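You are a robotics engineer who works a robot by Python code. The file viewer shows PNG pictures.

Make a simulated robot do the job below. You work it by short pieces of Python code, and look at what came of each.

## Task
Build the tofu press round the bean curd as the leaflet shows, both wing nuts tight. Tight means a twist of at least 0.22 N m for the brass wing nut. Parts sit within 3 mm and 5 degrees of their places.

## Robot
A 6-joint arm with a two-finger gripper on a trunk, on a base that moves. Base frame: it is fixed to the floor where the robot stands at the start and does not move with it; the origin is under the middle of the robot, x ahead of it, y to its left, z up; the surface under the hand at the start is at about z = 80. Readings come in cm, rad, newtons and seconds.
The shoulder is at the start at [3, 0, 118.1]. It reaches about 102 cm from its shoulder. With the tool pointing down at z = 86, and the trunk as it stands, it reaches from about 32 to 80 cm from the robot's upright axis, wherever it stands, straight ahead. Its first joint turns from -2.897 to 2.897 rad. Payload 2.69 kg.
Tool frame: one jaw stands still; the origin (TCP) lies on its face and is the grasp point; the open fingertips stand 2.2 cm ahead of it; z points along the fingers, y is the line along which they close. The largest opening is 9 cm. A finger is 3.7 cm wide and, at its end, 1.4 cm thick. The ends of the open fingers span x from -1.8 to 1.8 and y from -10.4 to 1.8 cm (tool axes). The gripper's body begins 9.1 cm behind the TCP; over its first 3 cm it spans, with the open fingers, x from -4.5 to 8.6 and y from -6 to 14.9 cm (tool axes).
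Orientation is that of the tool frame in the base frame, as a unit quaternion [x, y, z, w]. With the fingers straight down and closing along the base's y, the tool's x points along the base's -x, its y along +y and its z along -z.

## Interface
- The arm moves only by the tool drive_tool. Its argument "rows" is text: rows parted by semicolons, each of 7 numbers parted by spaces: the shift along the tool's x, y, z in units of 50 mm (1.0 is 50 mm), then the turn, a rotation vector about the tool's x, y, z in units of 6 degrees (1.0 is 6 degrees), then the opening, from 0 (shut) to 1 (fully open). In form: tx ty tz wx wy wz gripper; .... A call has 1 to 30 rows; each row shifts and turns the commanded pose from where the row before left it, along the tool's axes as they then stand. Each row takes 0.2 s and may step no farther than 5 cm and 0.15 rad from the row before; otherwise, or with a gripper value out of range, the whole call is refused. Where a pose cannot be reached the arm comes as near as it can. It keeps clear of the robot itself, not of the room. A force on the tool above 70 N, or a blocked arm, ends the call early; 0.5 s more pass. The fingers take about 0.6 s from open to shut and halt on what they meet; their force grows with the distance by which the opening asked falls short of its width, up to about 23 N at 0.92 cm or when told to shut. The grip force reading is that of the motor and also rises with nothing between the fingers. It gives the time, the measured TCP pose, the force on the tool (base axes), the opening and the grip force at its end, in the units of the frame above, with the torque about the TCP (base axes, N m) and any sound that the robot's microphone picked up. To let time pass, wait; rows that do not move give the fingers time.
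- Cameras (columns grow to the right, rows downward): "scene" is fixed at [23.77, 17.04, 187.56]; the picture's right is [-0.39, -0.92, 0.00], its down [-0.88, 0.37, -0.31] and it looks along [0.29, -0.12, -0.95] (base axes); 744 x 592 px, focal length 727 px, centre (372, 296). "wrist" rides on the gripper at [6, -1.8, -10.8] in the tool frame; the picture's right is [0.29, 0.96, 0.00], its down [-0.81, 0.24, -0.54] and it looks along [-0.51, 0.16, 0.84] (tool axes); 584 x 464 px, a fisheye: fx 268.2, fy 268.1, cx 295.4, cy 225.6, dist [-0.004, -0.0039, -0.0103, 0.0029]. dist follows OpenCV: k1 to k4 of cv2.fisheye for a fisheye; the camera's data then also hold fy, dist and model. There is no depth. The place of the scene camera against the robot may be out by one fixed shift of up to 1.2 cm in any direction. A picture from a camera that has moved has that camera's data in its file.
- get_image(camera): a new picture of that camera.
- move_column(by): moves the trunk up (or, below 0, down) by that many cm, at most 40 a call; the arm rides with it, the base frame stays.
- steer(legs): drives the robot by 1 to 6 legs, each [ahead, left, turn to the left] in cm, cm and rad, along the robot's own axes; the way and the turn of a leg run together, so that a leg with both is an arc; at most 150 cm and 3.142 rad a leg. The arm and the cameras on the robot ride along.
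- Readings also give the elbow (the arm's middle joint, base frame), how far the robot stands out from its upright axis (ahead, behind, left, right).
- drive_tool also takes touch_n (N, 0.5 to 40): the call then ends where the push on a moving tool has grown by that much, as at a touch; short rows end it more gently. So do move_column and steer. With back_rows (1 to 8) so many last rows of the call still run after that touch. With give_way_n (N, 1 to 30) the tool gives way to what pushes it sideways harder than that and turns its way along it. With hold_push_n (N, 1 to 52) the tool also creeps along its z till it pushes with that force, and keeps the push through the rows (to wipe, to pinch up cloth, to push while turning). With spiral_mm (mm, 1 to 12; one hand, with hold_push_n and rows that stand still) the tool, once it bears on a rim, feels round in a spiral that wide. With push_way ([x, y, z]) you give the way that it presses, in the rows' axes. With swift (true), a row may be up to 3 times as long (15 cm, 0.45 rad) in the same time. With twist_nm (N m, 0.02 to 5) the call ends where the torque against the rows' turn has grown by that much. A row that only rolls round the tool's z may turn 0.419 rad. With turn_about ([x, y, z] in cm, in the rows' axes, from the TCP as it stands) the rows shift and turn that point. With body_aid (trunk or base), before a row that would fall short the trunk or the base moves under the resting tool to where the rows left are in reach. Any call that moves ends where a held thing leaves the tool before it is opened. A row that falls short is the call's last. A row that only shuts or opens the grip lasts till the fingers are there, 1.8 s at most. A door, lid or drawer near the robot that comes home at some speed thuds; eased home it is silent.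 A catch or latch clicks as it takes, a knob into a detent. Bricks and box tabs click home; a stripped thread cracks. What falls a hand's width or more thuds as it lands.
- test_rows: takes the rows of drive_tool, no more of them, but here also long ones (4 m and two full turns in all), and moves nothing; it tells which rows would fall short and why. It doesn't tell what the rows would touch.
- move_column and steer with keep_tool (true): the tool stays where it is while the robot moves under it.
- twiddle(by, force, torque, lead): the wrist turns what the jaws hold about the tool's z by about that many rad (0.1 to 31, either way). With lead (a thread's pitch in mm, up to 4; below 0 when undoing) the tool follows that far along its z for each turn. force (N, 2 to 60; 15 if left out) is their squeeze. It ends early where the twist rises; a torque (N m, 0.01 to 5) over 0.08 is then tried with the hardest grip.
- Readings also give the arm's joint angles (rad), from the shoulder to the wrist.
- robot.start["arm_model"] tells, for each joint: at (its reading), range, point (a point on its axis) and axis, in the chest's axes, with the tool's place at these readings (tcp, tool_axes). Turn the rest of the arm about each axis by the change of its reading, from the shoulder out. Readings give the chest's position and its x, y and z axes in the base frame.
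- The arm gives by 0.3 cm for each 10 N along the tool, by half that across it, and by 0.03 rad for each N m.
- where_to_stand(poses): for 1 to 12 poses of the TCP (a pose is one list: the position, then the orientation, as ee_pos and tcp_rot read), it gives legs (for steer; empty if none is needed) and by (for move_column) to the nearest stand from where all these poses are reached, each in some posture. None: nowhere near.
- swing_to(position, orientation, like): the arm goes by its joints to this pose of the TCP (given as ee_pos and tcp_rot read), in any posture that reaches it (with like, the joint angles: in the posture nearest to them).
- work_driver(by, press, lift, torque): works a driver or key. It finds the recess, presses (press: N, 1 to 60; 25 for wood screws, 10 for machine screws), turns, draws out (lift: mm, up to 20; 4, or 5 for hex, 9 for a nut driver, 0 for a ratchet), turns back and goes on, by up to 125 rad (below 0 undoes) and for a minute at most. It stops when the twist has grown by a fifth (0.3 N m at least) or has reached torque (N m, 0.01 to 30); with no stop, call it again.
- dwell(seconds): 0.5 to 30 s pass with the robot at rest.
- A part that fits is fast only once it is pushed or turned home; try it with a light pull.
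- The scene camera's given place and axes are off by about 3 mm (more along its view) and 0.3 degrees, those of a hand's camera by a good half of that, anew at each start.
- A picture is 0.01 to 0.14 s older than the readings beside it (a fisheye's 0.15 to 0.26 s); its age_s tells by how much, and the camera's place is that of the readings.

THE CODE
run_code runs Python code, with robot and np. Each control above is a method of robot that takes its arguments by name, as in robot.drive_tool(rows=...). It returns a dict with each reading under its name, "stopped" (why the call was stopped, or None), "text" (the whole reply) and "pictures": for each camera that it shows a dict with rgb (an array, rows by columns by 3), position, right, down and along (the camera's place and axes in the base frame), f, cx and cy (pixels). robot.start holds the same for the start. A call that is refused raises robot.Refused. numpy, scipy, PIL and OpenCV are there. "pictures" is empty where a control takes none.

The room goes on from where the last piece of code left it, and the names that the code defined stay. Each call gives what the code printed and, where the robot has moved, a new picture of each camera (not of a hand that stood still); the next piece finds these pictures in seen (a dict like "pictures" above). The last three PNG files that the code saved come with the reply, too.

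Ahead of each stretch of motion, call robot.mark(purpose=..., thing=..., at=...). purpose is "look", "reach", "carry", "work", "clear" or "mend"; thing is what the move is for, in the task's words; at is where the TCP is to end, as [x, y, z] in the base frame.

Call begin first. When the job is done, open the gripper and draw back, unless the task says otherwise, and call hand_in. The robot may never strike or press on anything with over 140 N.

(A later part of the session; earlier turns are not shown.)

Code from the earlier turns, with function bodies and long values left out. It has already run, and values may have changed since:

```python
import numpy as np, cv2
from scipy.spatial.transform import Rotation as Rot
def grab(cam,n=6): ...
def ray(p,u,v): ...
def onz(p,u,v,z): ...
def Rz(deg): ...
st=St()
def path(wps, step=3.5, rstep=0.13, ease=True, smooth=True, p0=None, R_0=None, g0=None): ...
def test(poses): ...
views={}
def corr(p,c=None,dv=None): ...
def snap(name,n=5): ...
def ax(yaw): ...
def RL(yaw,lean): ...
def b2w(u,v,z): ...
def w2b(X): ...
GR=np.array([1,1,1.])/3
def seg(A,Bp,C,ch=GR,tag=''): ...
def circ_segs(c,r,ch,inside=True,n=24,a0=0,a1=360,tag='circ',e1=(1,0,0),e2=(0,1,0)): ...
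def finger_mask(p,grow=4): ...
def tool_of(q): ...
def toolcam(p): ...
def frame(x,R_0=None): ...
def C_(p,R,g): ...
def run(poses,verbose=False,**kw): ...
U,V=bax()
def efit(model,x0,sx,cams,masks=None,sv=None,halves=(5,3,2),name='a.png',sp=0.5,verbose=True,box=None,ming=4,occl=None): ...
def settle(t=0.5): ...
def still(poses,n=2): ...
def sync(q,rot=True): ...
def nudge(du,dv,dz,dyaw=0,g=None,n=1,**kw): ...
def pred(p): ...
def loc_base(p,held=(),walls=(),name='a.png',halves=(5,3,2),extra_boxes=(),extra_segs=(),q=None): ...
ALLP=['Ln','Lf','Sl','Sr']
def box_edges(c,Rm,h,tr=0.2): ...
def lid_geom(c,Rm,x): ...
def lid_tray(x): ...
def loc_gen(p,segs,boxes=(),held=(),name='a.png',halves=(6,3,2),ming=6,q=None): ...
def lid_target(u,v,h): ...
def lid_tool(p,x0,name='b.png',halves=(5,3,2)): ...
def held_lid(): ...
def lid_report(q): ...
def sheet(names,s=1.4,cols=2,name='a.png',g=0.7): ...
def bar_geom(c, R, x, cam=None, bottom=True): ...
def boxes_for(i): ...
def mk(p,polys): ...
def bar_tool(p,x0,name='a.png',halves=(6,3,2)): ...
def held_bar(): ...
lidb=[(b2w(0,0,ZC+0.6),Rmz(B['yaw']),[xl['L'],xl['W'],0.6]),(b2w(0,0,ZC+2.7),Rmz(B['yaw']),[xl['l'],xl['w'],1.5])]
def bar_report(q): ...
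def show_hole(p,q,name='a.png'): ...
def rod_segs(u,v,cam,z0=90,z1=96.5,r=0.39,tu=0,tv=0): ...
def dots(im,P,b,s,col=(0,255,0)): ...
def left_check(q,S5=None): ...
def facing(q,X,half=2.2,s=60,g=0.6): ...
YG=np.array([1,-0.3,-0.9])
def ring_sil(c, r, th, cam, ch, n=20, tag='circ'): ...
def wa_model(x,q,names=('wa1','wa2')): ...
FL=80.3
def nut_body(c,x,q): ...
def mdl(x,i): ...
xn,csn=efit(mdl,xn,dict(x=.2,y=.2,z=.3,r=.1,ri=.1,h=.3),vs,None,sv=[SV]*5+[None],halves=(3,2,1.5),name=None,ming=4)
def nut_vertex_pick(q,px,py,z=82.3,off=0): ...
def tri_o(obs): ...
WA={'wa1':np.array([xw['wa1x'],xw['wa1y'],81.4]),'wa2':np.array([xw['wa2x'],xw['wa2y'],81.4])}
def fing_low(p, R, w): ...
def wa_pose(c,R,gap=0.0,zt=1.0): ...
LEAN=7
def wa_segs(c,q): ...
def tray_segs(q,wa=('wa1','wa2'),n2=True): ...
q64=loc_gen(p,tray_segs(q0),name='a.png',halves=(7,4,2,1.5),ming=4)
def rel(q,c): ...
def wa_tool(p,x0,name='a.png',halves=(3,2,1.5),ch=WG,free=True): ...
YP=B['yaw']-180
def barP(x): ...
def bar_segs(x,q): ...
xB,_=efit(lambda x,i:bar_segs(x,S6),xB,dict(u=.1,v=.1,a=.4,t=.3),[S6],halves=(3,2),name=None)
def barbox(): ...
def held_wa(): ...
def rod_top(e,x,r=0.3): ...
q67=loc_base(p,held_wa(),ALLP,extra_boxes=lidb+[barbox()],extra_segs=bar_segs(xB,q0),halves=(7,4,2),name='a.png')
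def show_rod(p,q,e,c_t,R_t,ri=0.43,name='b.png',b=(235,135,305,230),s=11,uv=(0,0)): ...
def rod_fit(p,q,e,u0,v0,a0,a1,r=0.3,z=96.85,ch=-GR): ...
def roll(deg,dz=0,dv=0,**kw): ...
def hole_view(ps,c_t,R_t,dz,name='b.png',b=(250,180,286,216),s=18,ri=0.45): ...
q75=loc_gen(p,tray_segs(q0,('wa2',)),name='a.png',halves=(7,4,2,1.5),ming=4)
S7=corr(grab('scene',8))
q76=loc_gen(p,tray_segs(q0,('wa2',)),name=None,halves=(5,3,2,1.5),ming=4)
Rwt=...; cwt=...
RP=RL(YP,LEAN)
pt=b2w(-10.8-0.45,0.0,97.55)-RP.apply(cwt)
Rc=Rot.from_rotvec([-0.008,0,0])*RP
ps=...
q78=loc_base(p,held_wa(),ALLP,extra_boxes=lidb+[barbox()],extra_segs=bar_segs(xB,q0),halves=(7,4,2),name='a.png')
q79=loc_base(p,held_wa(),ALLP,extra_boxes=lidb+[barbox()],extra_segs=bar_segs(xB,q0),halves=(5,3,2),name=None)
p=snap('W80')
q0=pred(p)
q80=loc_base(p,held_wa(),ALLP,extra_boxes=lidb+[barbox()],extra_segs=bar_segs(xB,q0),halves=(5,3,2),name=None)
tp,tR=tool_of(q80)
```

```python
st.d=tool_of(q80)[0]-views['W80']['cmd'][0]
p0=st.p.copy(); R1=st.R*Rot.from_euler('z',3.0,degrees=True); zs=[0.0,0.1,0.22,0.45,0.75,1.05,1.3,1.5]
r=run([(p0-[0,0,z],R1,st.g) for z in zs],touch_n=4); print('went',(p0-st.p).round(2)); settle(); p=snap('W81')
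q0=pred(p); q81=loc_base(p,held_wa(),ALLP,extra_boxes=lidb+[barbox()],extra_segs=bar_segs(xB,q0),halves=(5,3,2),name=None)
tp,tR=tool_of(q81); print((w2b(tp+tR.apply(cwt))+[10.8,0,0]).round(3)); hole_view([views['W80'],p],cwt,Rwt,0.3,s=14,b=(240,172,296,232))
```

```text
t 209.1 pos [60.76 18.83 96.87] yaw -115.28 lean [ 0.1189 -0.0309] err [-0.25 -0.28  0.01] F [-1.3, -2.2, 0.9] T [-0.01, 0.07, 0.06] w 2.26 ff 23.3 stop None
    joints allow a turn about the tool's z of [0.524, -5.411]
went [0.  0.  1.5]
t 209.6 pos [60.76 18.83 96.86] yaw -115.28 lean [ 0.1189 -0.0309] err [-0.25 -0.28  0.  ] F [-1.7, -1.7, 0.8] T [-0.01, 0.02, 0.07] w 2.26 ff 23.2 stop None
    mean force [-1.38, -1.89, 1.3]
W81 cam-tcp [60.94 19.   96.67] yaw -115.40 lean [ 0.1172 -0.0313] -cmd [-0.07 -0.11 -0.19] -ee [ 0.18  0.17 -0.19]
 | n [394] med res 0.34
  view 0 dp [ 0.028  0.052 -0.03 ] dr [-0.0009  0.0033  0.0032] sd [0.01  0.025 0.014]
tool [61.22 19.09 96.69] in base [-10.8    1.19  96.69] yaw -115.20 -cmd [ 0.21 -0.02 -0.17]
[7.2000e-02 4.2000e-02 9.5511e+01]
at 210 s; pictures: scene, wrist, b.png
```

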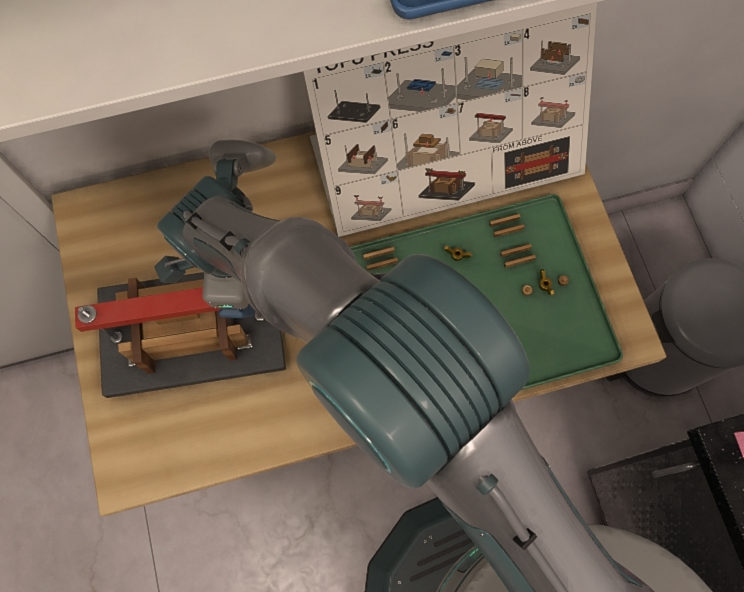

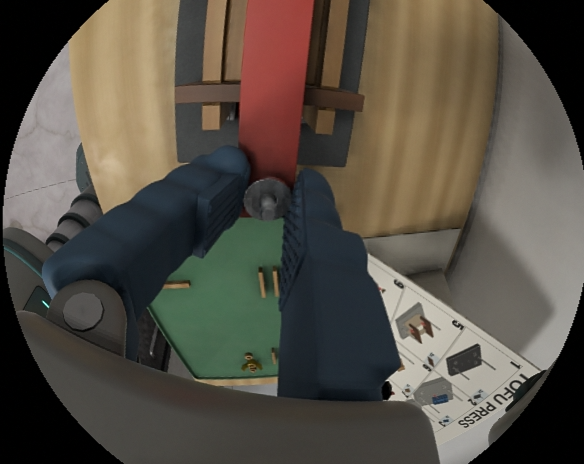

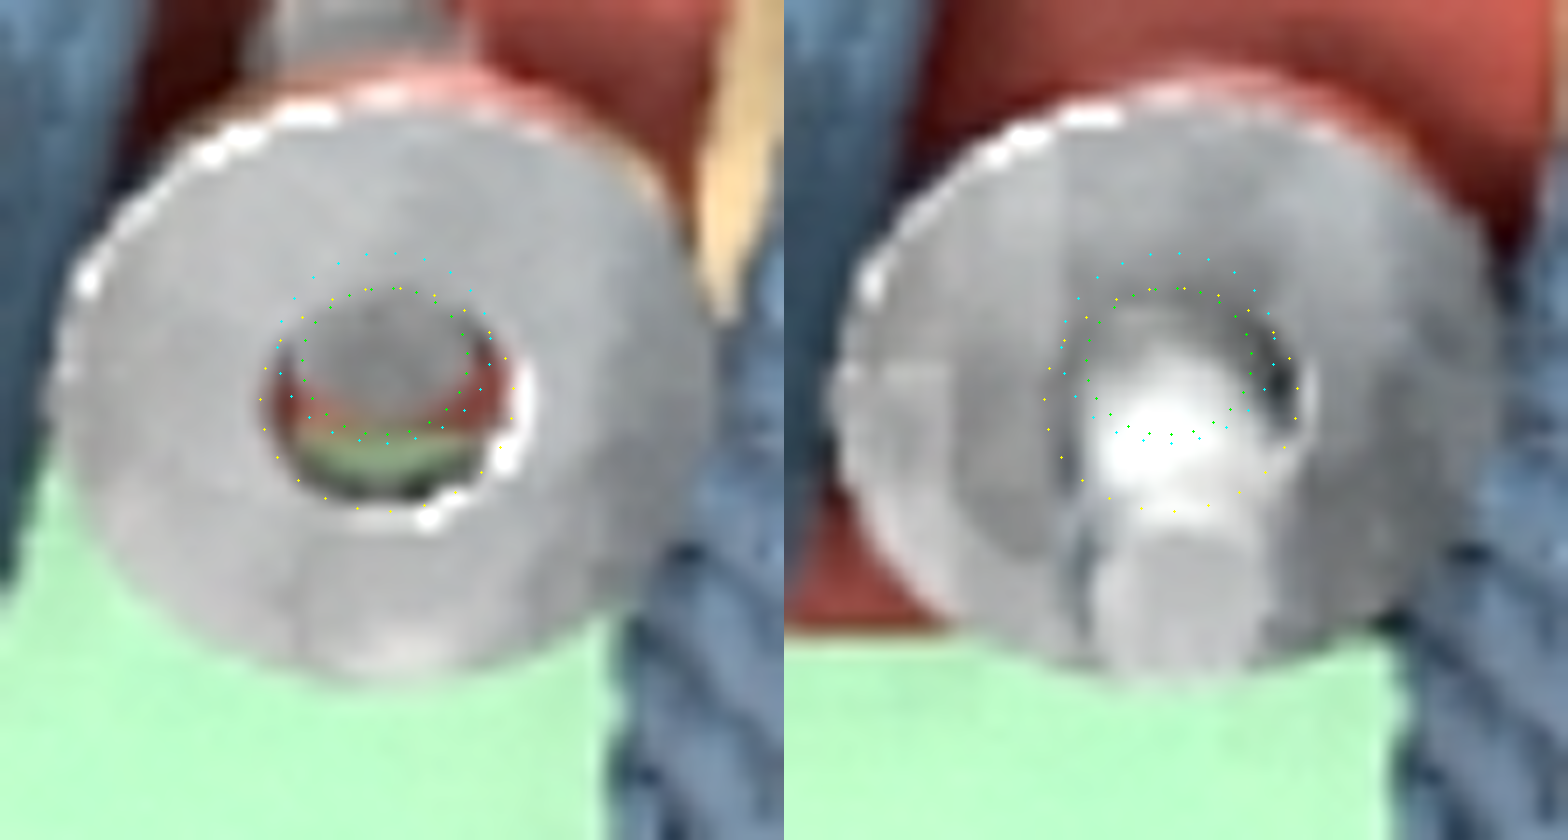

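```python
g=S7['f32'].sum(2)
pts=[]
for u_ in range(20,300,20):
    v0=int(135-(135-0)*u_/600); col=g[v0-12:v0+16,u_]; k=np.argmin(np.diff(col)); pts.append((u_,v0-12+k+.5))
pts=np.array(pts); print(pts.T)
cf=np.polyfit(pts[:,0],pts[:,1],1); d1=ray(S7,20,np.polyval(cf,20)); d2=ray(S7,280,np.polyval(cf,280)); nsh=np.cross(d1,d2); nsh/=np.linalg.norm(nsh); nsh*=-np.sign(nsh[0]); print(nsh)
def gap(X): return (np.asarray(X)-S7['position'])@nsh
print('W60 wrist',gap([60.3,27.3,100.2+23.8]).round(2))
for e in(-1,1):
    for v_ in(-2.2,0,2.2,3.0): print(e,v_,gap(b2w(e*10.8,v_,99+23.8)).round(2))
print('table back edge',[w2b(onz(S7,*a,79.85)).round(1) for a in[(53,193),(200,157),(308,134)]])
for k,q in(('W78',q78),('W67',q67)):
    print(k,[w2b(onz(q,*a,79.85)).round(1) for a in ([(505,60),(470,180),(435,245)] if k=='W78' else[(470,113),(440,215),(410,265)])])
# housing outline in the W60 scene picture: top px (125,166)
d=ray(S7,125,166); Xw=np.array([60.3,27.3,124.0]); tt=(Xw-S7['position'])@d; print('housing extreme gap at W60',gap(S7['position']+tt*d).round(2))
# nut 1 pose
def wing_segs(c,R,q,ch=YG,t=0.22):
    # c: centre of the nut's base; R: x along the wings, z up
    S=[]; Cc=R.inv().apply(q['position']-c); P=lambda r,y,z:c+R.apply([r,y,z]); poly=[(0.95,0.34),(1.92,0.93),(2.2,1.87),(1.72,2.2),(0.95,1.33)]
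    for e in(-1,1):
        vis=[]
        for (a,b),(a2,b2) in zip(poly[:-1],poly[1:]):
            n=np.array([e*(b2-b),0,-(a2-a)]); vis.append((Cc-[e*a,0,b])@n>0)
            for s_ in(-1,1):
                sil=vis[-1]!=(s_*Cc[1]>t); f=0.15
                S.append(seg(P(e*(a+(a2-a)*f),s_*t,b+(b2-b)*f),P(e*(a2-(a2-a)*f),s_*t,b2-(b2-b)*f),P(e*1.6,0,1.4),ch if sil and not(b<0.5) else(0,0,0),'wing' if ch is YG or not sil else 'wing'))
        for i in(1,2,3):
            a,b=poly[i]; S.append(seg(P(e*a,-.12,b),P(e*a,.12,b),P(e*1.6,0,1.4),ch if vis[i-1]!=vis[i] else(0,0,0),'wing'))
    return S
def nut_segs(c,R,q,ch=YG):
    Cc=R.inv().apply(q['position']-c); a=np.degrees(np.arctan2(Cc[1],Cc[0])); e1,e2=R.apply([1,0,0]),R.apply([0,1,0]); top=c+R.apply([0,0,1.15])
    S=circ_segs(top,0.431,GR,inside=False,n=16,e1=e1,e2=e2)
    for cc,a0,a1 in((top,a+100,a+260),(c,a-75,a+75)):
        for s_,an in zip(circ_segs(cc,0.889,ch,n=16,a0=a0,a1=a1,e1=e1,e2=e2),np.linspace(a0,a1,16)):
            S.append(s_ if abs(np.sin(np.radians(an)))>0.5 else seg(s_[0],s_[1],s_[2],(0,0,0)))
    return S+wing_segs(c,R,q,ch)
NUT={}
for n,x0,vs in(('n1',dict(x=48.1,y=-23.22,a=-5),[q75,q76,q64]),('n2',dict(x=58.02,y=-12.71,a=50.6),[csn[2],csn[3],csn[4],q64])):
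    x,_=efit(lambda x,i:nut_segs(np.array([x['x'],x['y'],FL]),Rot.from_euler('z',x['a'],degrees=True),vs[i]),x0,dict(x=.2,y=.2,a=4),vs,halves=(3,2,1.5),name=n+'.png'); NUT[n]=x
```

```text
[[ 20.   40.   60.   80.  100.  120.  140.  160.  180.  200.  220.  240.
  260.  280. ]
 [124.5 132.5 127.5 110.5 118.5 113.5  96.5 104.5  99.5  94.5  90.5  85.5
   80.5  75.5]]
[-0.80241939  0.13084497 -0.5822394 ]
W60 wrist 9.82
-1 -2.2 11.45
-1 0 9.66
-1 2.2 7.88
-1 3.0 7.23
1 -2.2 10.03
1 0 8.25
1 2.2 6.47
1 3.0 5.82
table back edge [array([20.7, 27.2, 79.8]), array([-3.7, 30. , 79.8]), array([-22.1,  31.5,  79.8])]
W78 [array([10.9, 28.4, 79.8]), array([-9.1, 31.5, 79.8]), array([-21.8,  32.3,  79.8])]
W67 [array([20.7, 26.4, 79.8]), array([ 4.1, 30.4, 79.8]), array([-6.8, 30.7, 79.8])]
housing extreme gap at W60 5.05
x=48.087(0.005) y=-23.243(0.003) a=-4.475(0.192) | n [53, 57, 45] med res 0.20
x=58.022(0.004) y=-12.710(0.004) a=50.486(0.203) | n [50, 51, 57, 48] med res 0.16
at 210 s; pictures: n1.png, n2.png
```

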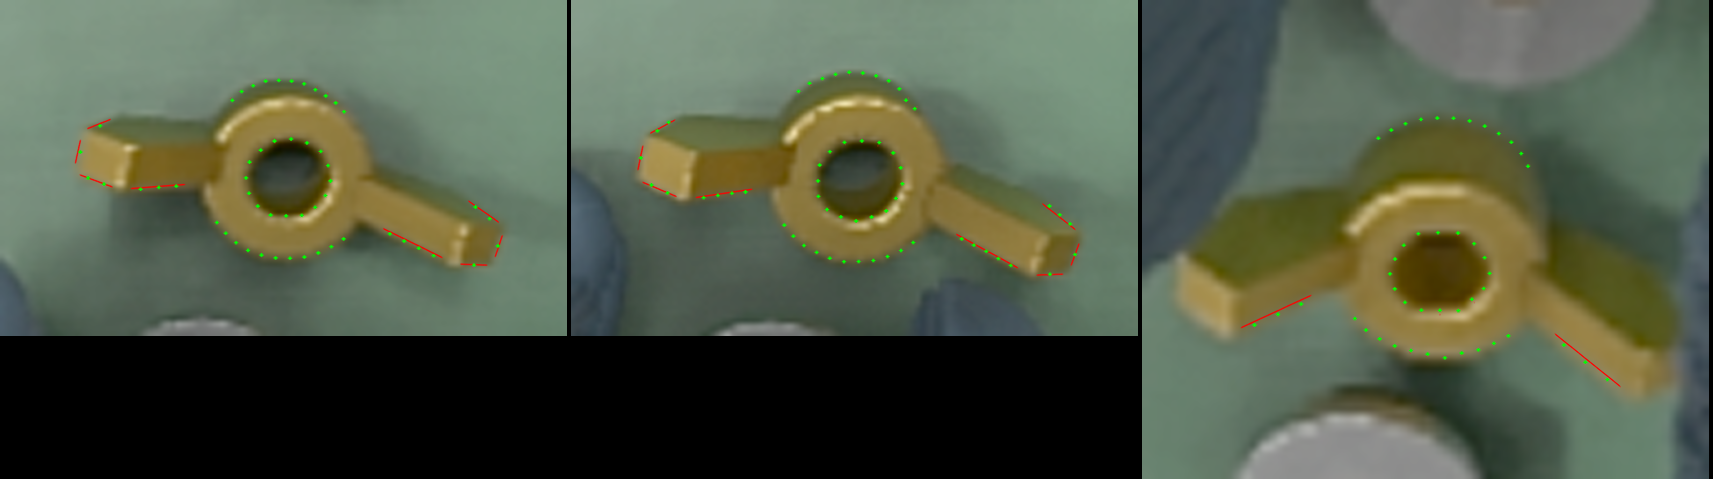

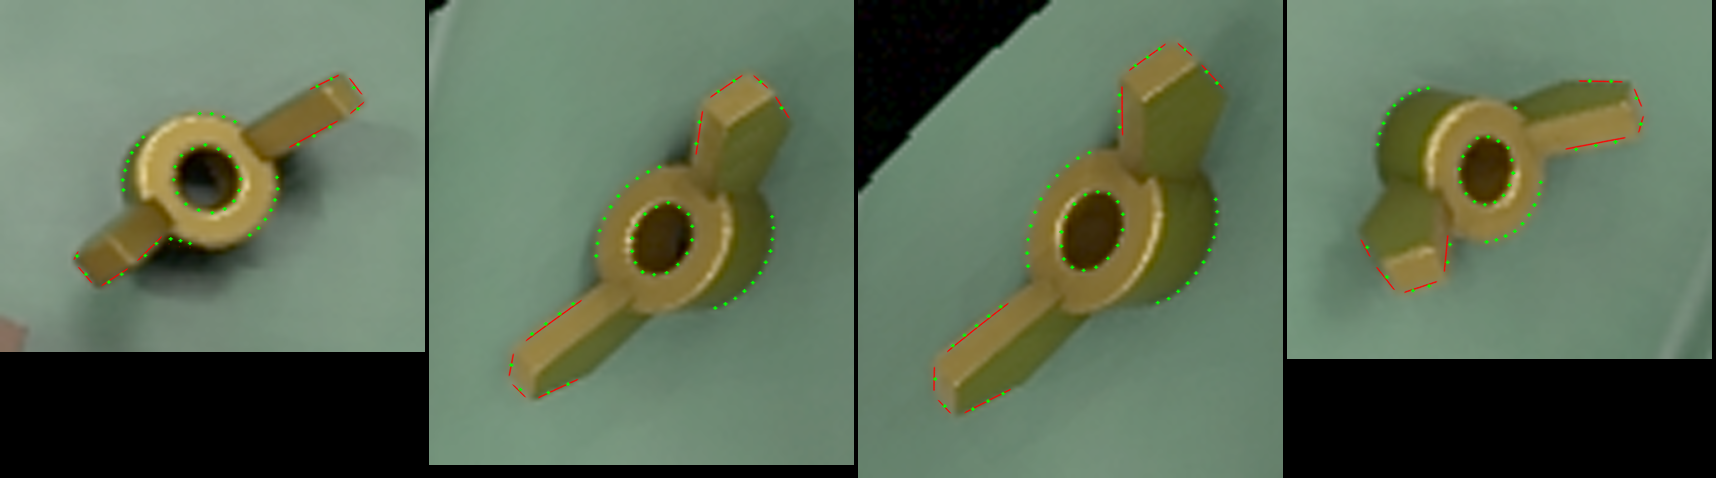

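```python
tp,tR=sync(q81,rot=False); GO=0.58
robot.mark(purpose='clear',thing='washer',at=[float(a) for a in (tp+0.25*V+[0,0,3.0])])
ps=[(st.p+0.05*V,st.R,0.36),(st.p+0.25*V,st.R,0.40),(st.p+0.25*V+[0,0,0.6],st.R,0.45),(st.p+0.25*V+[0,0,1.8],st.R,0.5),(st.p+0.25*V+[0,0,3.0],st.R,0.55)]
r=run(ps)
def nut_pose(n,yaw,gap): 
    tx,ty=ax(yaw); return np.array([NUT[n]['x'],NUT[n]['y'],FL+2.32])+(2.28+gap)*ty
YN=NUT['n2']['a']+90; pn=nut_pose('n2',YN,0.25); print(pn,YN)
robot.mark(purpose='reach',thing='brass wing nut',at=[float(a) for a in pn])
st.d=np.array([0.1,-0.05,-0.3]); Rc=Rot.from_rotvec([-0.008,0,0])*Rz(YN)
ps=path([C_([58.5,10,99.6],RL(-45,3),GO),C_([56,-1,97],Rz(35),GO),C_([56,-11,91.5],Rz(112),GO),C_(pn+[0,0.2,3.0],Rc,GO)],rstep=0.145)
print(len(ps)); test(ps[:30])
r=run(still(ps)); p=snap('W82')
def nutP(n): return np.array([NUT[n]['x'],NUT[n]['y'],FL]),Rot.from_euler('z',NUT[n]['a'],degrees=True)
```

```text
t 211.4 pos [61.03 18.89 99.65] yaw -115.27 lean [ 0.1199 -0.0326] err [-0.22 -0.16 -0.21] F [-0.9, 0.9, 0.7] T [-0.01, -0.03, 0.02] w 4.9 ff 0.1 stop None
    joints allow a turn about the tool's z of [0.524, -5.411]
[ 56.41272302 -14.66230182  82.62      ] 140.48568069013254
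32
every row is in reach
t 218.7 pos [ 56.08 -13.19  88.17] yaw 128.20 lean [-0.0027 -0.0009] err [-0.05 -0.28 -0.31] F [0.3, -0.7, 0.0] T [0.01, -0.01, 0.02] w 5.2 ff 0.1 stop None
    joints allow a turn about the tool's z of [5.411, -0.524]
t 219.6 pos [ 56.42 -14.66  85.65] yaw 140.63 lean [-0.0038  0.0013] err [ 0.11 -0.25 -0.27] F [-0.8, 0.0, 1.2] T [0.0, -0.02, 0.01] w 5.2 ff 0.0 stop None
    mean force [0.21, 0.18, 0.08]
    joints allow a turn about the tool's z of [5.585, -0.175]
W82 cam-tcp [ 56.4  -14.26  85.58] yaw 140.63 lean [-0.002   0.0025] -cmd [ 0.09  0.15 -0.34] -ee [-0.02  0.4  -0.07]
at 220 s; pictures: scene, wrist
```

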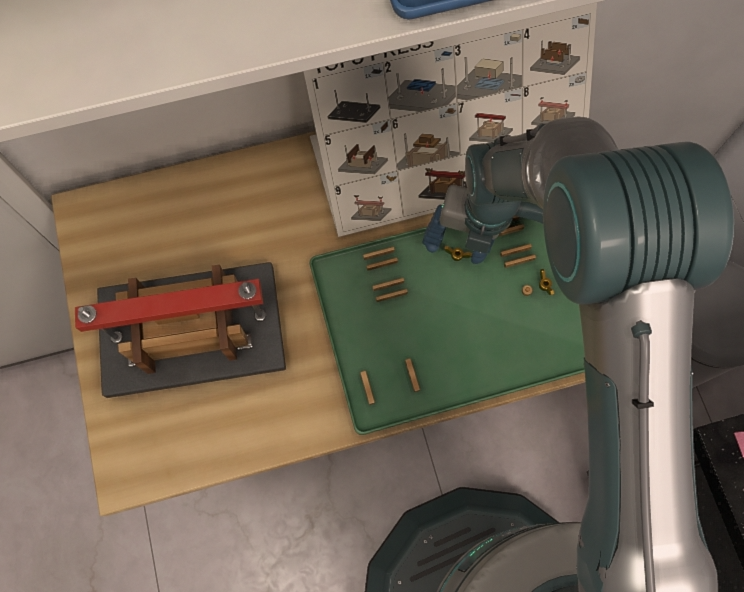

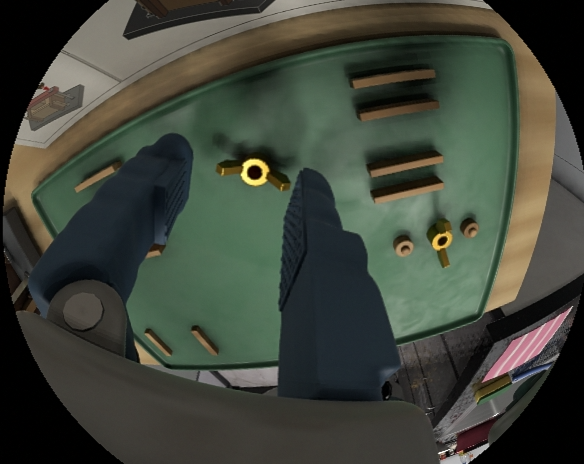

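```python
S8=corr(grab('scene',8))
def peg_segs(): return [s_ for n in WA for s_ in circ_segs(WA[n]+[0,0,0.04],0.328,GR,n=8,tag='any')]
q0=pred(p); q82=loc_gen(p,nut_segs(*nutP('n2'),q0)+nut_segs(*nutP('n1'),q0),name='a.png',halves=(6,3,2,1.5),ming=4)
def nut_rel(q,n):
    tp,tR=tool_of(q); c,R=nutP(n); print('nut base in tool',tR.inv().apply(c-tp).round(2),'wing dir',tR.inv().apply(R.apply([1,0,0])).round(3),'axis',tR.inv().apply([0,0,1]).round(3)); return tp,tR
tp,tR=nut_rel(q82,'n2'); print('to go',(pn-tp).round(2))
```

```text
| n [93] med res 0.15
  view 0 dp [ 0.181 -0.145 -0.246] dr [-0.0013  0.0002 -0.0038] sd [0.027 0.037 0.03 ]
tool [ 56.6  -14.6   85.37] yaw 140.42 -cmd [ 0.29 -0.19 -0.55]
nut base in tool [-0.1  -2.36  5.07] wing dir [-0.001 -1.    -0.   ] axis [-0.002  0.    -1.   ]
to go [-0.19 -0.06 -2.75]
at 220 s; pictures: a.png
```

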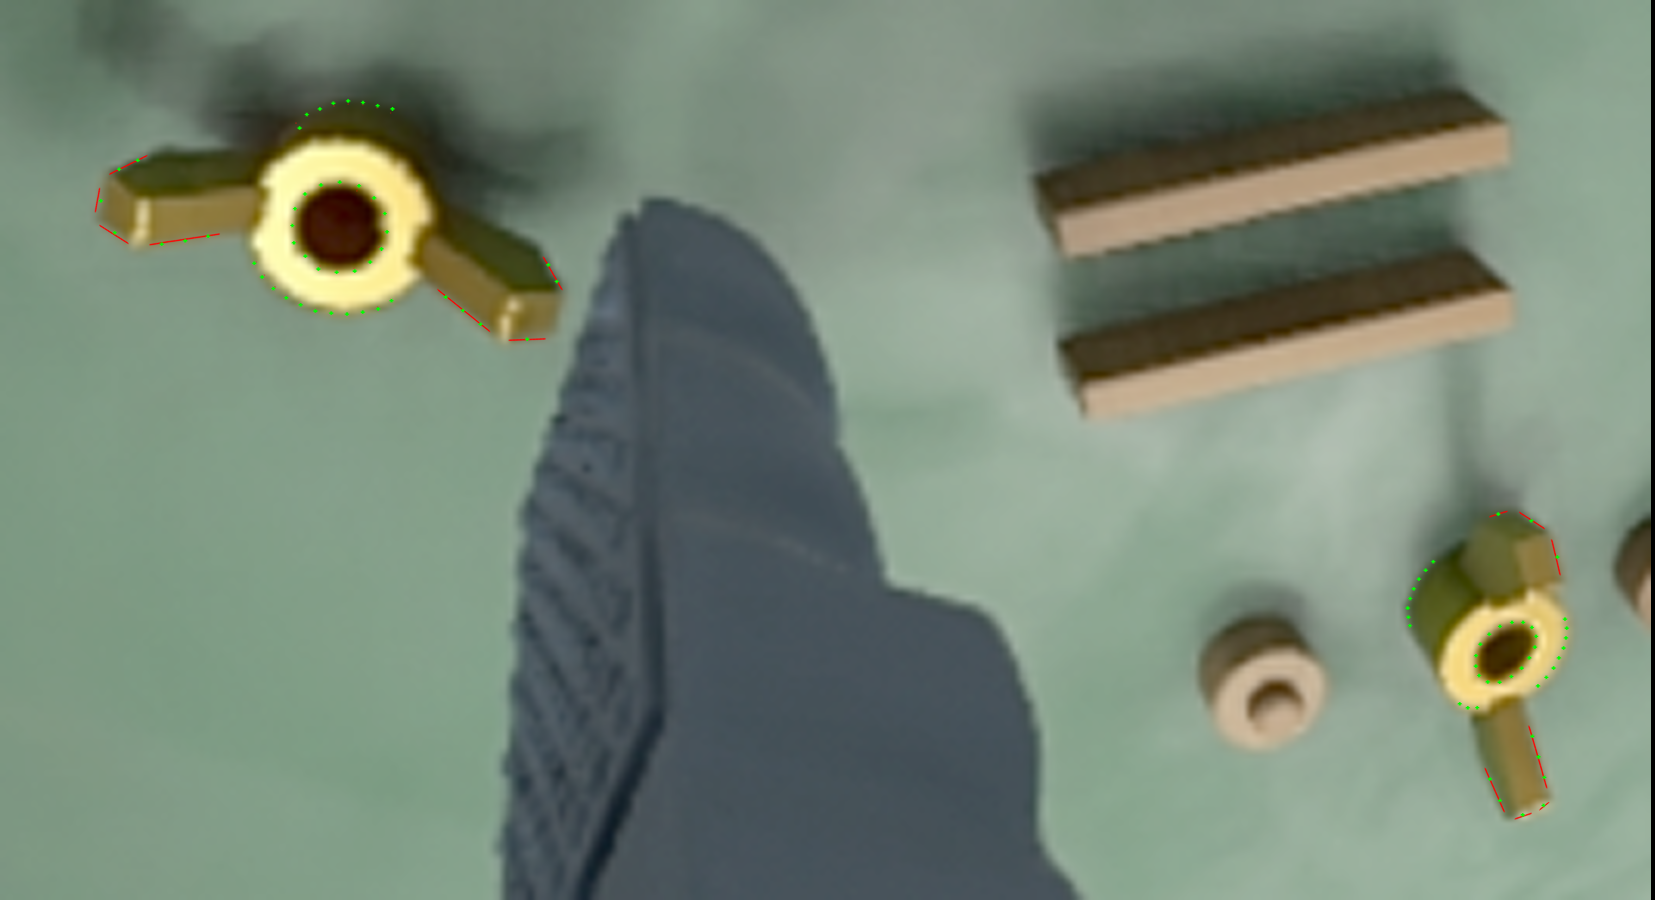

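```python
sync(q82,rot=False); dlt=nut_pose('n2',YN,0.2)-tp; p0=st.p.copy()
ps=[(p0+[dlt[0],dlt[1],dlt[2]*f],st.R,GO) for f in(0.2,0.5,0.78,0.93,1.0)]
r=run(ps,touch_n=3.5); settle(); p=snap('W83')
q0=pred(p); q83=loc_gen(p,nut_segs(*nutP('n2'),q0)+nut_segs(*nutP('n1'),q0),name=None,halves=(5,3,2,1.5),ming=4)
tp,tR=nut_rel(q83,'n2'); dlt=nut_pose('n2',YN,0.05)-tp; print('to go',dlt.round(2))
def nut_tool(p,x0,name='a.png',halves=(3,2,1.5),ch=YG,sx=None):
    t=toolcam(p); R_0=Rot.from_matrix(np.array([[0,-1,0],[-1,0,0],[0,0,-1.]]).T)
    x,_=efit(lambda x,i:nut_segs(*frame(x,R_0),t,ch),x0,sx or dict(cx=.15,cy=.1,cz=.1,rx=.04,ry=.06,rz=.06),[t],[np.zeros((464,584),bool)],halves=halves,name=name,ming=4)
    c,R=frame(x,R_0); print('rot deg',np.degrees([x['rx'],x['ry'],x['rz']]).round(1)); return x,c,R
if not r['stopped'] and np.abs(dlt[:2]).max()<0.3 and abs(dlt[2])<0.15:
    sync(q83,rot=False); tx,ty=ax(YN); p1=st.p+(dlt@ty)*ty
    r=run([(p1,st.R,0.52),(p1,st.R,0.36),(p1,st.R,0.36)])
    robot.mark(purpose='carry',thing='brass wing nut',at=[float(a) for a in b2w(-13.0,0,99.1)])
    r=run(still([(p1+[0,0,z],st.R,0.36) for z in(0.3,1.0,2.2,3.6)],3)); p=snap('W84')
    xnt,cnt,Rnt=nut_tool(p,dict(cx=0.0,cy=-2.28,cz=2.32,rx=0,ry=0,rz=0))
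```

```text
t 221.2 pos [ 56.14 -14.61  82.69] yaw 140.59 lean [-0.0038  0.0013] err [-0.02 -0.17 -0.48] F [-0.4, 0.5, -0.2] T [-0.02, 0.0, -0.02] w 5.2 ff 0.1 stop None
    joints allow a turn about the tool's z of [5.76, -0.175]
t 221.8 pos [ 56.15 -14.62  82.74] yaw 140.59 lean [-0.0019  0.0007] err [-0.01 -0.18 -0.43] F [-0.6, 0.5, 0.4] T [0.01, 0.01, 0.02] w 5.2 ff 0.0 stop None
    mean force [-0.11, 0.0, -0.23]
W83 cam-tcp [ 56.37 -14.67  82.9 ] yaw 140.57 lean [-0.0006  0.0019] -cmd [ 0.21 -0.23 -0.27] -ee [ 0.22 -0.05  0.16]
 | n [94] med res 0.18
  view 0 dp [-0.    -0.01   0.021] dr [-0.0007  0.0006 -0.0003] sd [0.022 0.033 0.027]
tool [ 56.44 -14.64  82.64] yaw 140.56 -cmd [ 0.28 -0.2  -0.53]
nut base in tool [ 0.   -2.5   2.34] wing dir [ 0.001 -1.     0.   ] axis [-0.002 -0.    -1.   ]
to go [ 0.1   0.13 -0.02]
t 222.6 pos [ 56.31 -14.56  82.88] yaw 140.59 lean [ 0.0057 -0.002 ] err [ 0.05 -0.25 -0.29] F [0.1, 0.6, -0.4] T [-0.02, -0.02, -0.01] w 4.13 ff 20.7 stop None
    mean force [0.22, 0.1, -0.15]
    joints allow a turn about the tool's z of [5.585, -0.175]
t 224.1 pos [ 56.17 -14.5   86.36] yaw 140.59 lean [ 0.0057 -0.002 ] err [-0.09 -0.19 -0.41] F [-0.2, -0.4, -1.4] T [-0.01, 0.02, -0.01] w 4.13 ff 20.7 stop None
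    mean force [-0.4, 0.08, 0.16]
    joints allow a turn about the tool's z of [5.585, -0.175]
W84 cam-tcp [ 56.32 -14.33  86.49] yaw 140.44 lean [ 0.003 -0.001] -cmd [ 0.06 -0.02 -0.28] -ee [0.15 0.17 0.13]
cx=-0.023(0.024) cy=-2.245(0.016) cz=2.258(0.048) rx=-0.026(0.016) ry=0.009(0.009) rz=-0.017(0.012) | n [56] med res 0.20
rot deg [-1.5  0.5 -0.9]
at 224 s; pictures: scene, wrist, a.png
```

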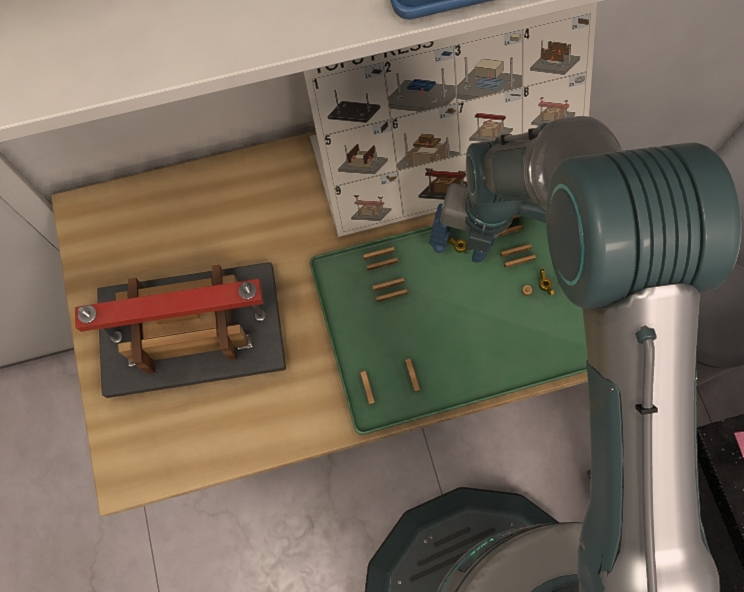

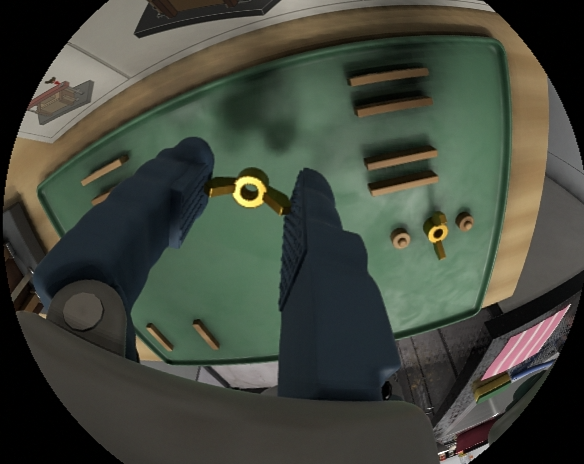

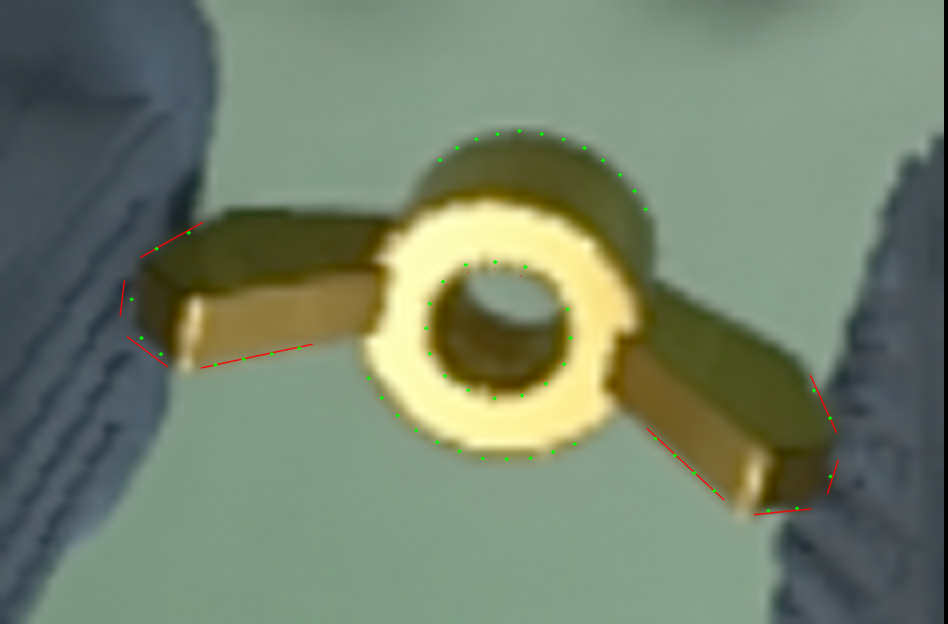

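```python
nut_tool(views['W83'],dict(cx=0.0,cy=-2.5,cz=2.34,rx=0,ry=0,rz=0),name=None)
cnt=np.array([-0.02,-2.25,2.29]); Rnt=Rot.from_rotvec([-0.008,0.003,-0.01])*Rot.from_matrix(np.array([[0,-1,0],[-1,0,0],[0,0,-1.]]).T)
Y0=182; RN=Rz(Y0); tx,ty=ax(Y0); st.d=np.array([0.1,0.1,-0.12])
pt=b2w(-10.8-0.15,0,97.65)-1.05*tx-RN.apply(cnt); print(pt)
Rc=Rot.from_rotvec([-0.008,0,0])*RN
ps=path([C_([56,-10,93],Rz(148),st.g),C_([56,4,100.2],Rz(168),st.g),C_(pt-4*U-1.2*V+[0,0,0.4],Rc,st.g),C_(pt-1.0*U-0.4*V+[0,0,0.2],Rc,st.g)],step=3.3)+[C_(pt-0.3*U-0.1*V+[0,0,0.08],Rc,st.g),C_(pt,Rc,st.g)]
test(ps)
r=run(still(ps,3)); p=snap('W85')
def held_nut(): return [(cnt+[0,0,-0.55],Rnt,[.8,.8,.55]),(cnt+[0,0,-1.3],Rnt,[2.1,.15,.9])]
def locP(p,held,name=None,halves=(6,3,2),extra=()):
    q0=pred(p); return loc_base(p,held,ALLP,extra_boxes=lidb+[barbox()],extra_segs=bar_segs(xB,q0)+list(extra),halves=halves,name=name)
q85=locP(p,held_nut(),'a.png',(7,4,2))
show_rod(p,q85,-1,cnt,Rnt,ri=0.43,b=(215,120,300,220),s=9)
```

```text
cx=0.010(0.028) cy=-2.504(0.025) cz=2.324(0.050) rx=0.010(0.022) ry=-0.000(0.011) rz=0.006(0.014) | n [50] med res 0.23
rot deg [ 0.6 -0.   0.3]
[59.08446359 16.94718821 99.94      ]
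every row is in reach
t 228.3 pos [58.77 16.49 99.76] yaw -177.82 lean [ 0.002 -0.002] err [-0.21 -0.36 -0.3 ] F [0.1, -0.6, -0.7] T [0.01, 0.0, 0.0] w 4.13 ff 21.0 stop None
    mean force [-0.21, -0.41, -0.22]
    joints allow a turn about the tool's z of [5.76, 0.0]
W85 cam-tcp [58.84 16.7  99.96] yaw -177.67 lean [ 0.0005 -0.0005] -cmd [-0.14 -0.14 -0.1 ] -ee [0.07 0.21 0.2 ]
 | n [451] med res 0.25
  view 0 dp [ 0.081 -0.143 -0.169] dr [-0.0009  0.0058 -0.0009] sd [0.017 0.021 0.015]
tool [59.1  16.8  99.81] in base [-13.54  -0.32  99.81] yaw -177.73 -cmd [ 0.12 -0.05 -0.25]
held centre [-0.586 -0.98  97.515] normal [0.009 0.    1.   ]
at 228 s; pictures: scene, wrist, a.png, b.png
```

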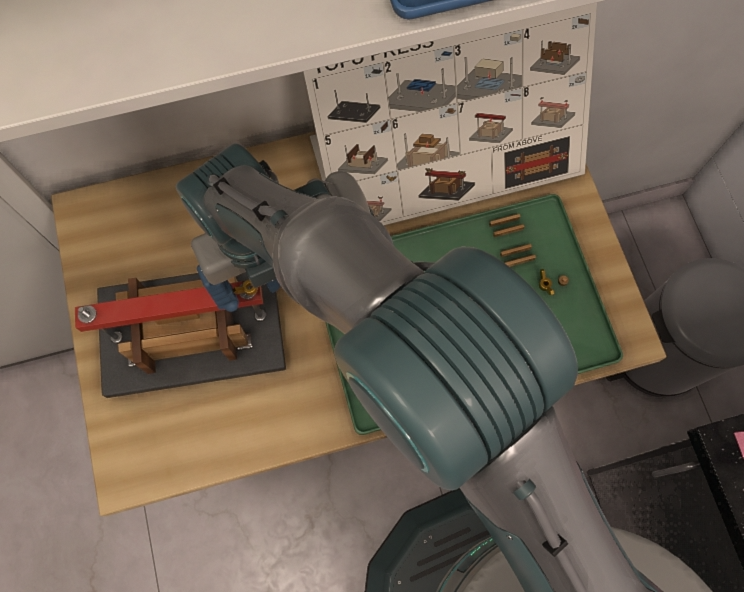

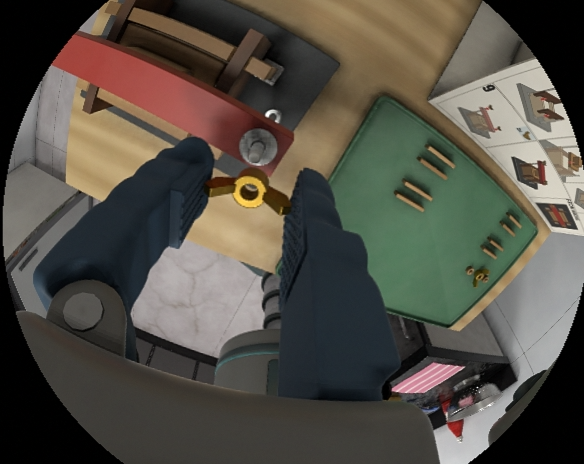

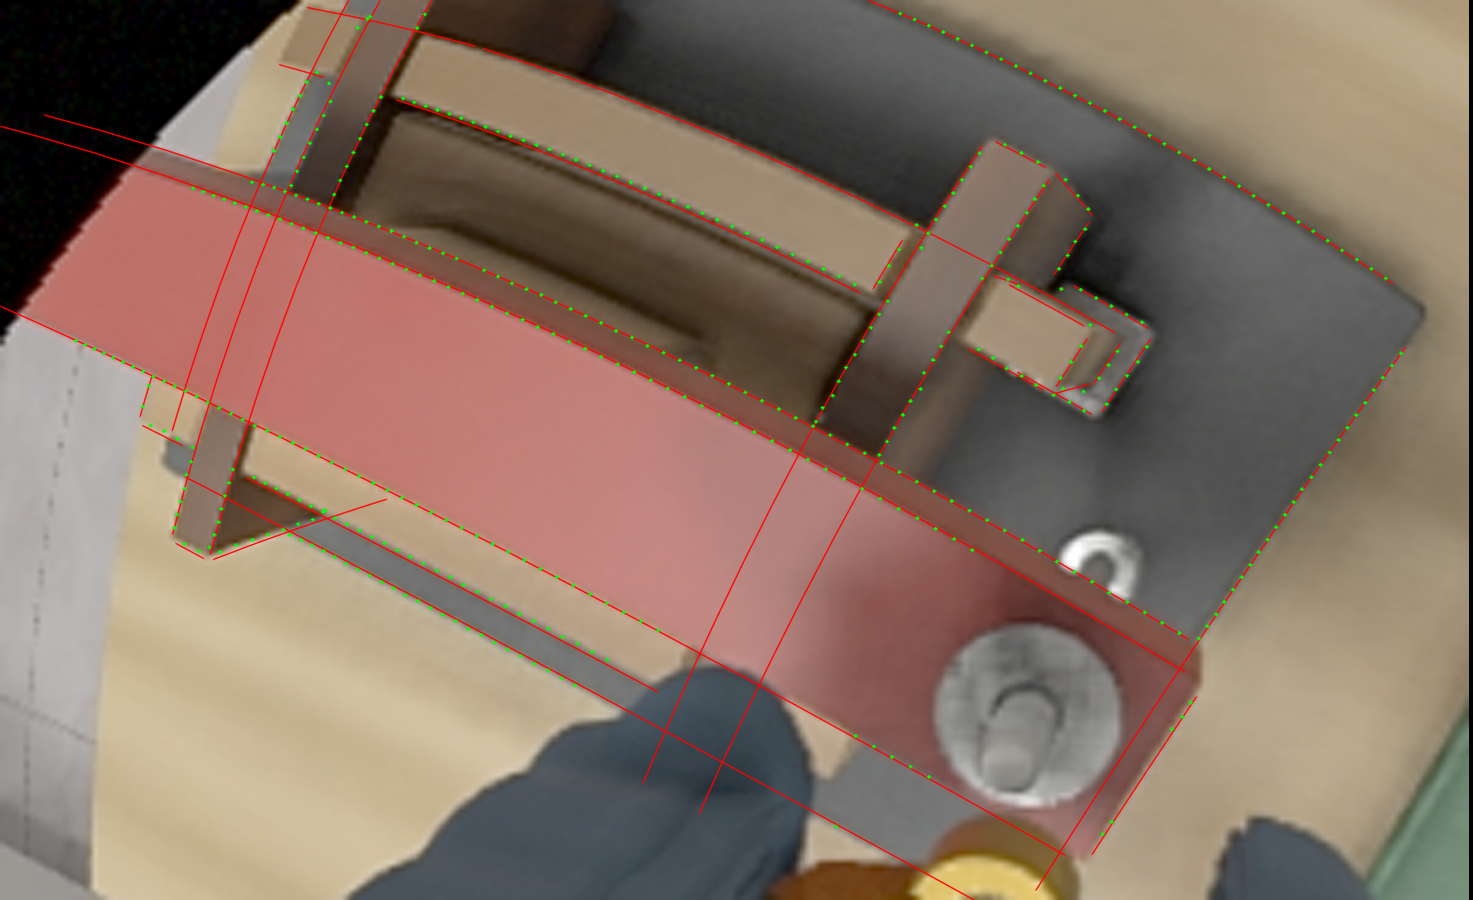

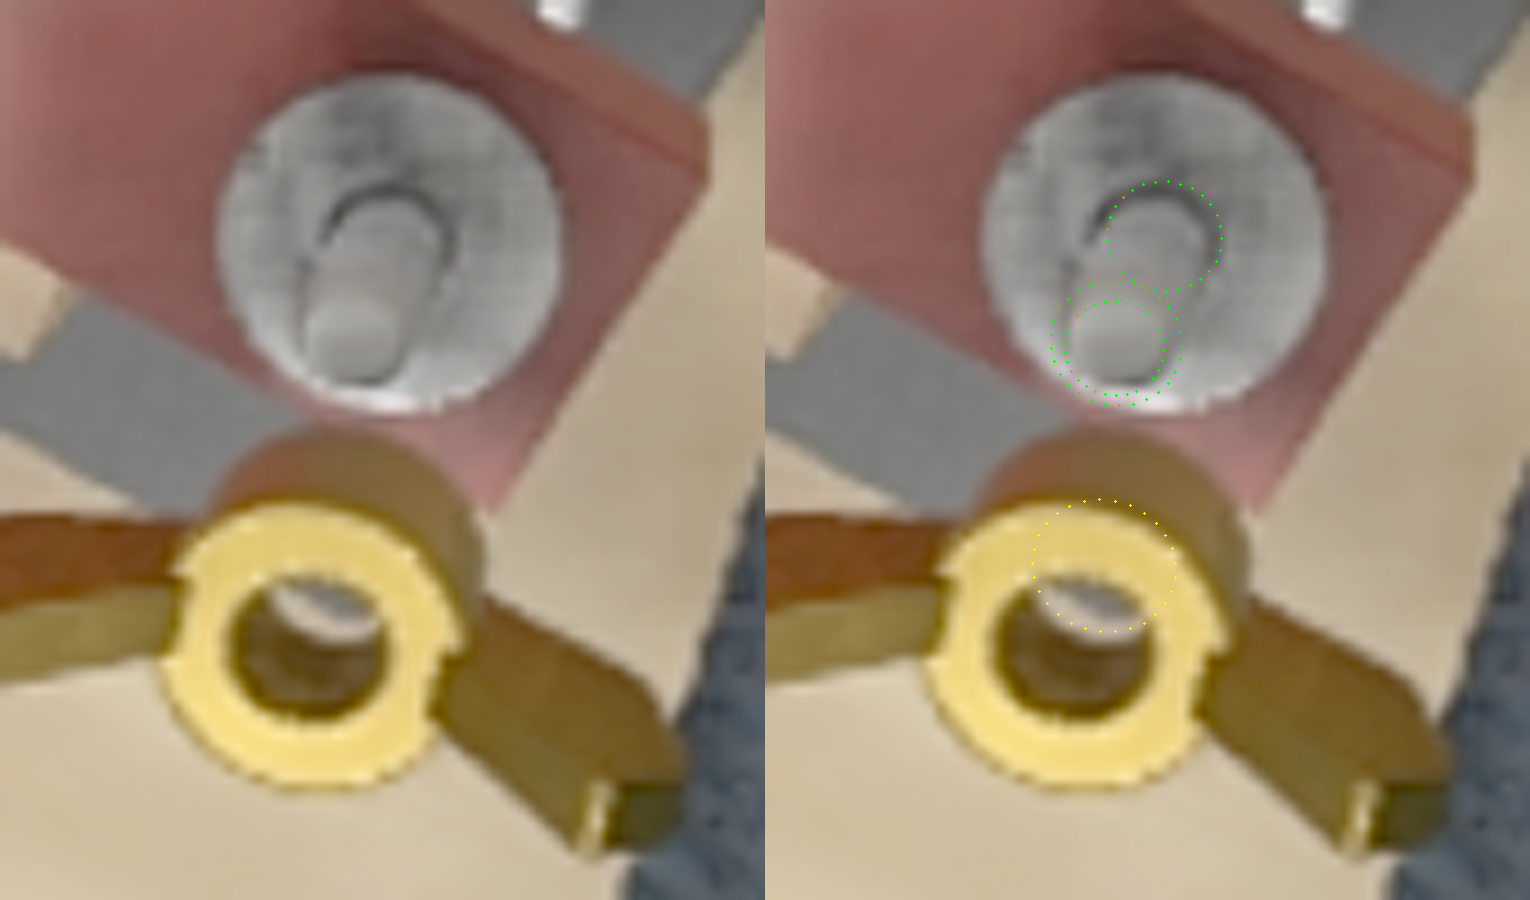

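```python
NOM=np.zeros((464,584),bool)
def washer_fit(q,e,z=94.67,name=None,free_z=True,mask=None):
    sx=dict(u=.15,v=.15); 
    if free_z: sx['z']=.3
    x,_=efit(lambda x,i:ring_sil(b2w(e*10.8+x['u'],x['v'],x['z']),1.2,0.3,q,np.array([-.5,1,1.]),n=24),dict(u=0,v=0,z=z),sx,[q],[finger_mask(q,2) if mask is None else mask],halves=(3,2,1.5),name=name,ming=6); return x
washer_fit(q85,-1); washer_fit(q85,-1,free_z=False)
rod_fit(p,q85,-1,0,0,60,220,r=.3,z=96.75,ch=GR)
sync(q85,rot=False)
p0=st.p.copy(); dl=0.57*U+0.98*V
r=run(still([(p0+0.55*dl+[0,0,-0.15],st.R,st.g),(p0+0.9*dl+[0,0,-0.38],st.R,st.g),(p0+dl+[0,0,-0.52],st.R,st.g)],3)); p=snap('W86')
q86=locP(p,held_nut()); show_rod(p,q86,-1,cnt,Rnt,ri=0.43,b=(215,130,300,220),s=9)
```

```text
u=0.021(0.008) v=-0.159(0.022) z=94.311(0.069) | n [48] med res 0.18
u=0.039(0.009) v=-0.058(0.010) | n [48] med res 0.41
u=-0.029(0.018) v=-0.111(0.016) r=0.300(0.009) | n [15] med res 0.27
t 229.5 pos [59.89 16.87 99.47] yaw -177.82 lean [ 0.002 -0.002] err [-0.18 -0.3  -0.07] F [0.5, -0.5, -0.2] T [0.01, -0.01, 0.03] w 4.13 ff 20.9 stop None
    mean force [-0.04, 0.05, -0.24]
    joints allow a turn about the tool's z of [5.76, 0.0]
W86 cam-tcp [60.05 17.05 99.26] yaw -177.74 lean [ 0.0004 -0.0018] -cmd [-0.02 -0.12 -0.28] -ee [ 0.16  0.18 -0.21]
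 | n [541] med res 0.27
  view 0 dp [ 0.103 -0.088 -0.017] dr [-0.0002  0.0074  0.0007] sd [0.017 0.021 0.014]
tool [60.21 17.02 99.32] in base [-13.05   0.7   99.32] yaw -177.70 -cmd [ 0.14 -0.14 -0.22]
held centre [-1.0400e-01  4.2000e-02  9.7021e+01] normal [ 0.01  -0.001  1.   ]
at 230 s; pictures: scene, wrist, b.png
```

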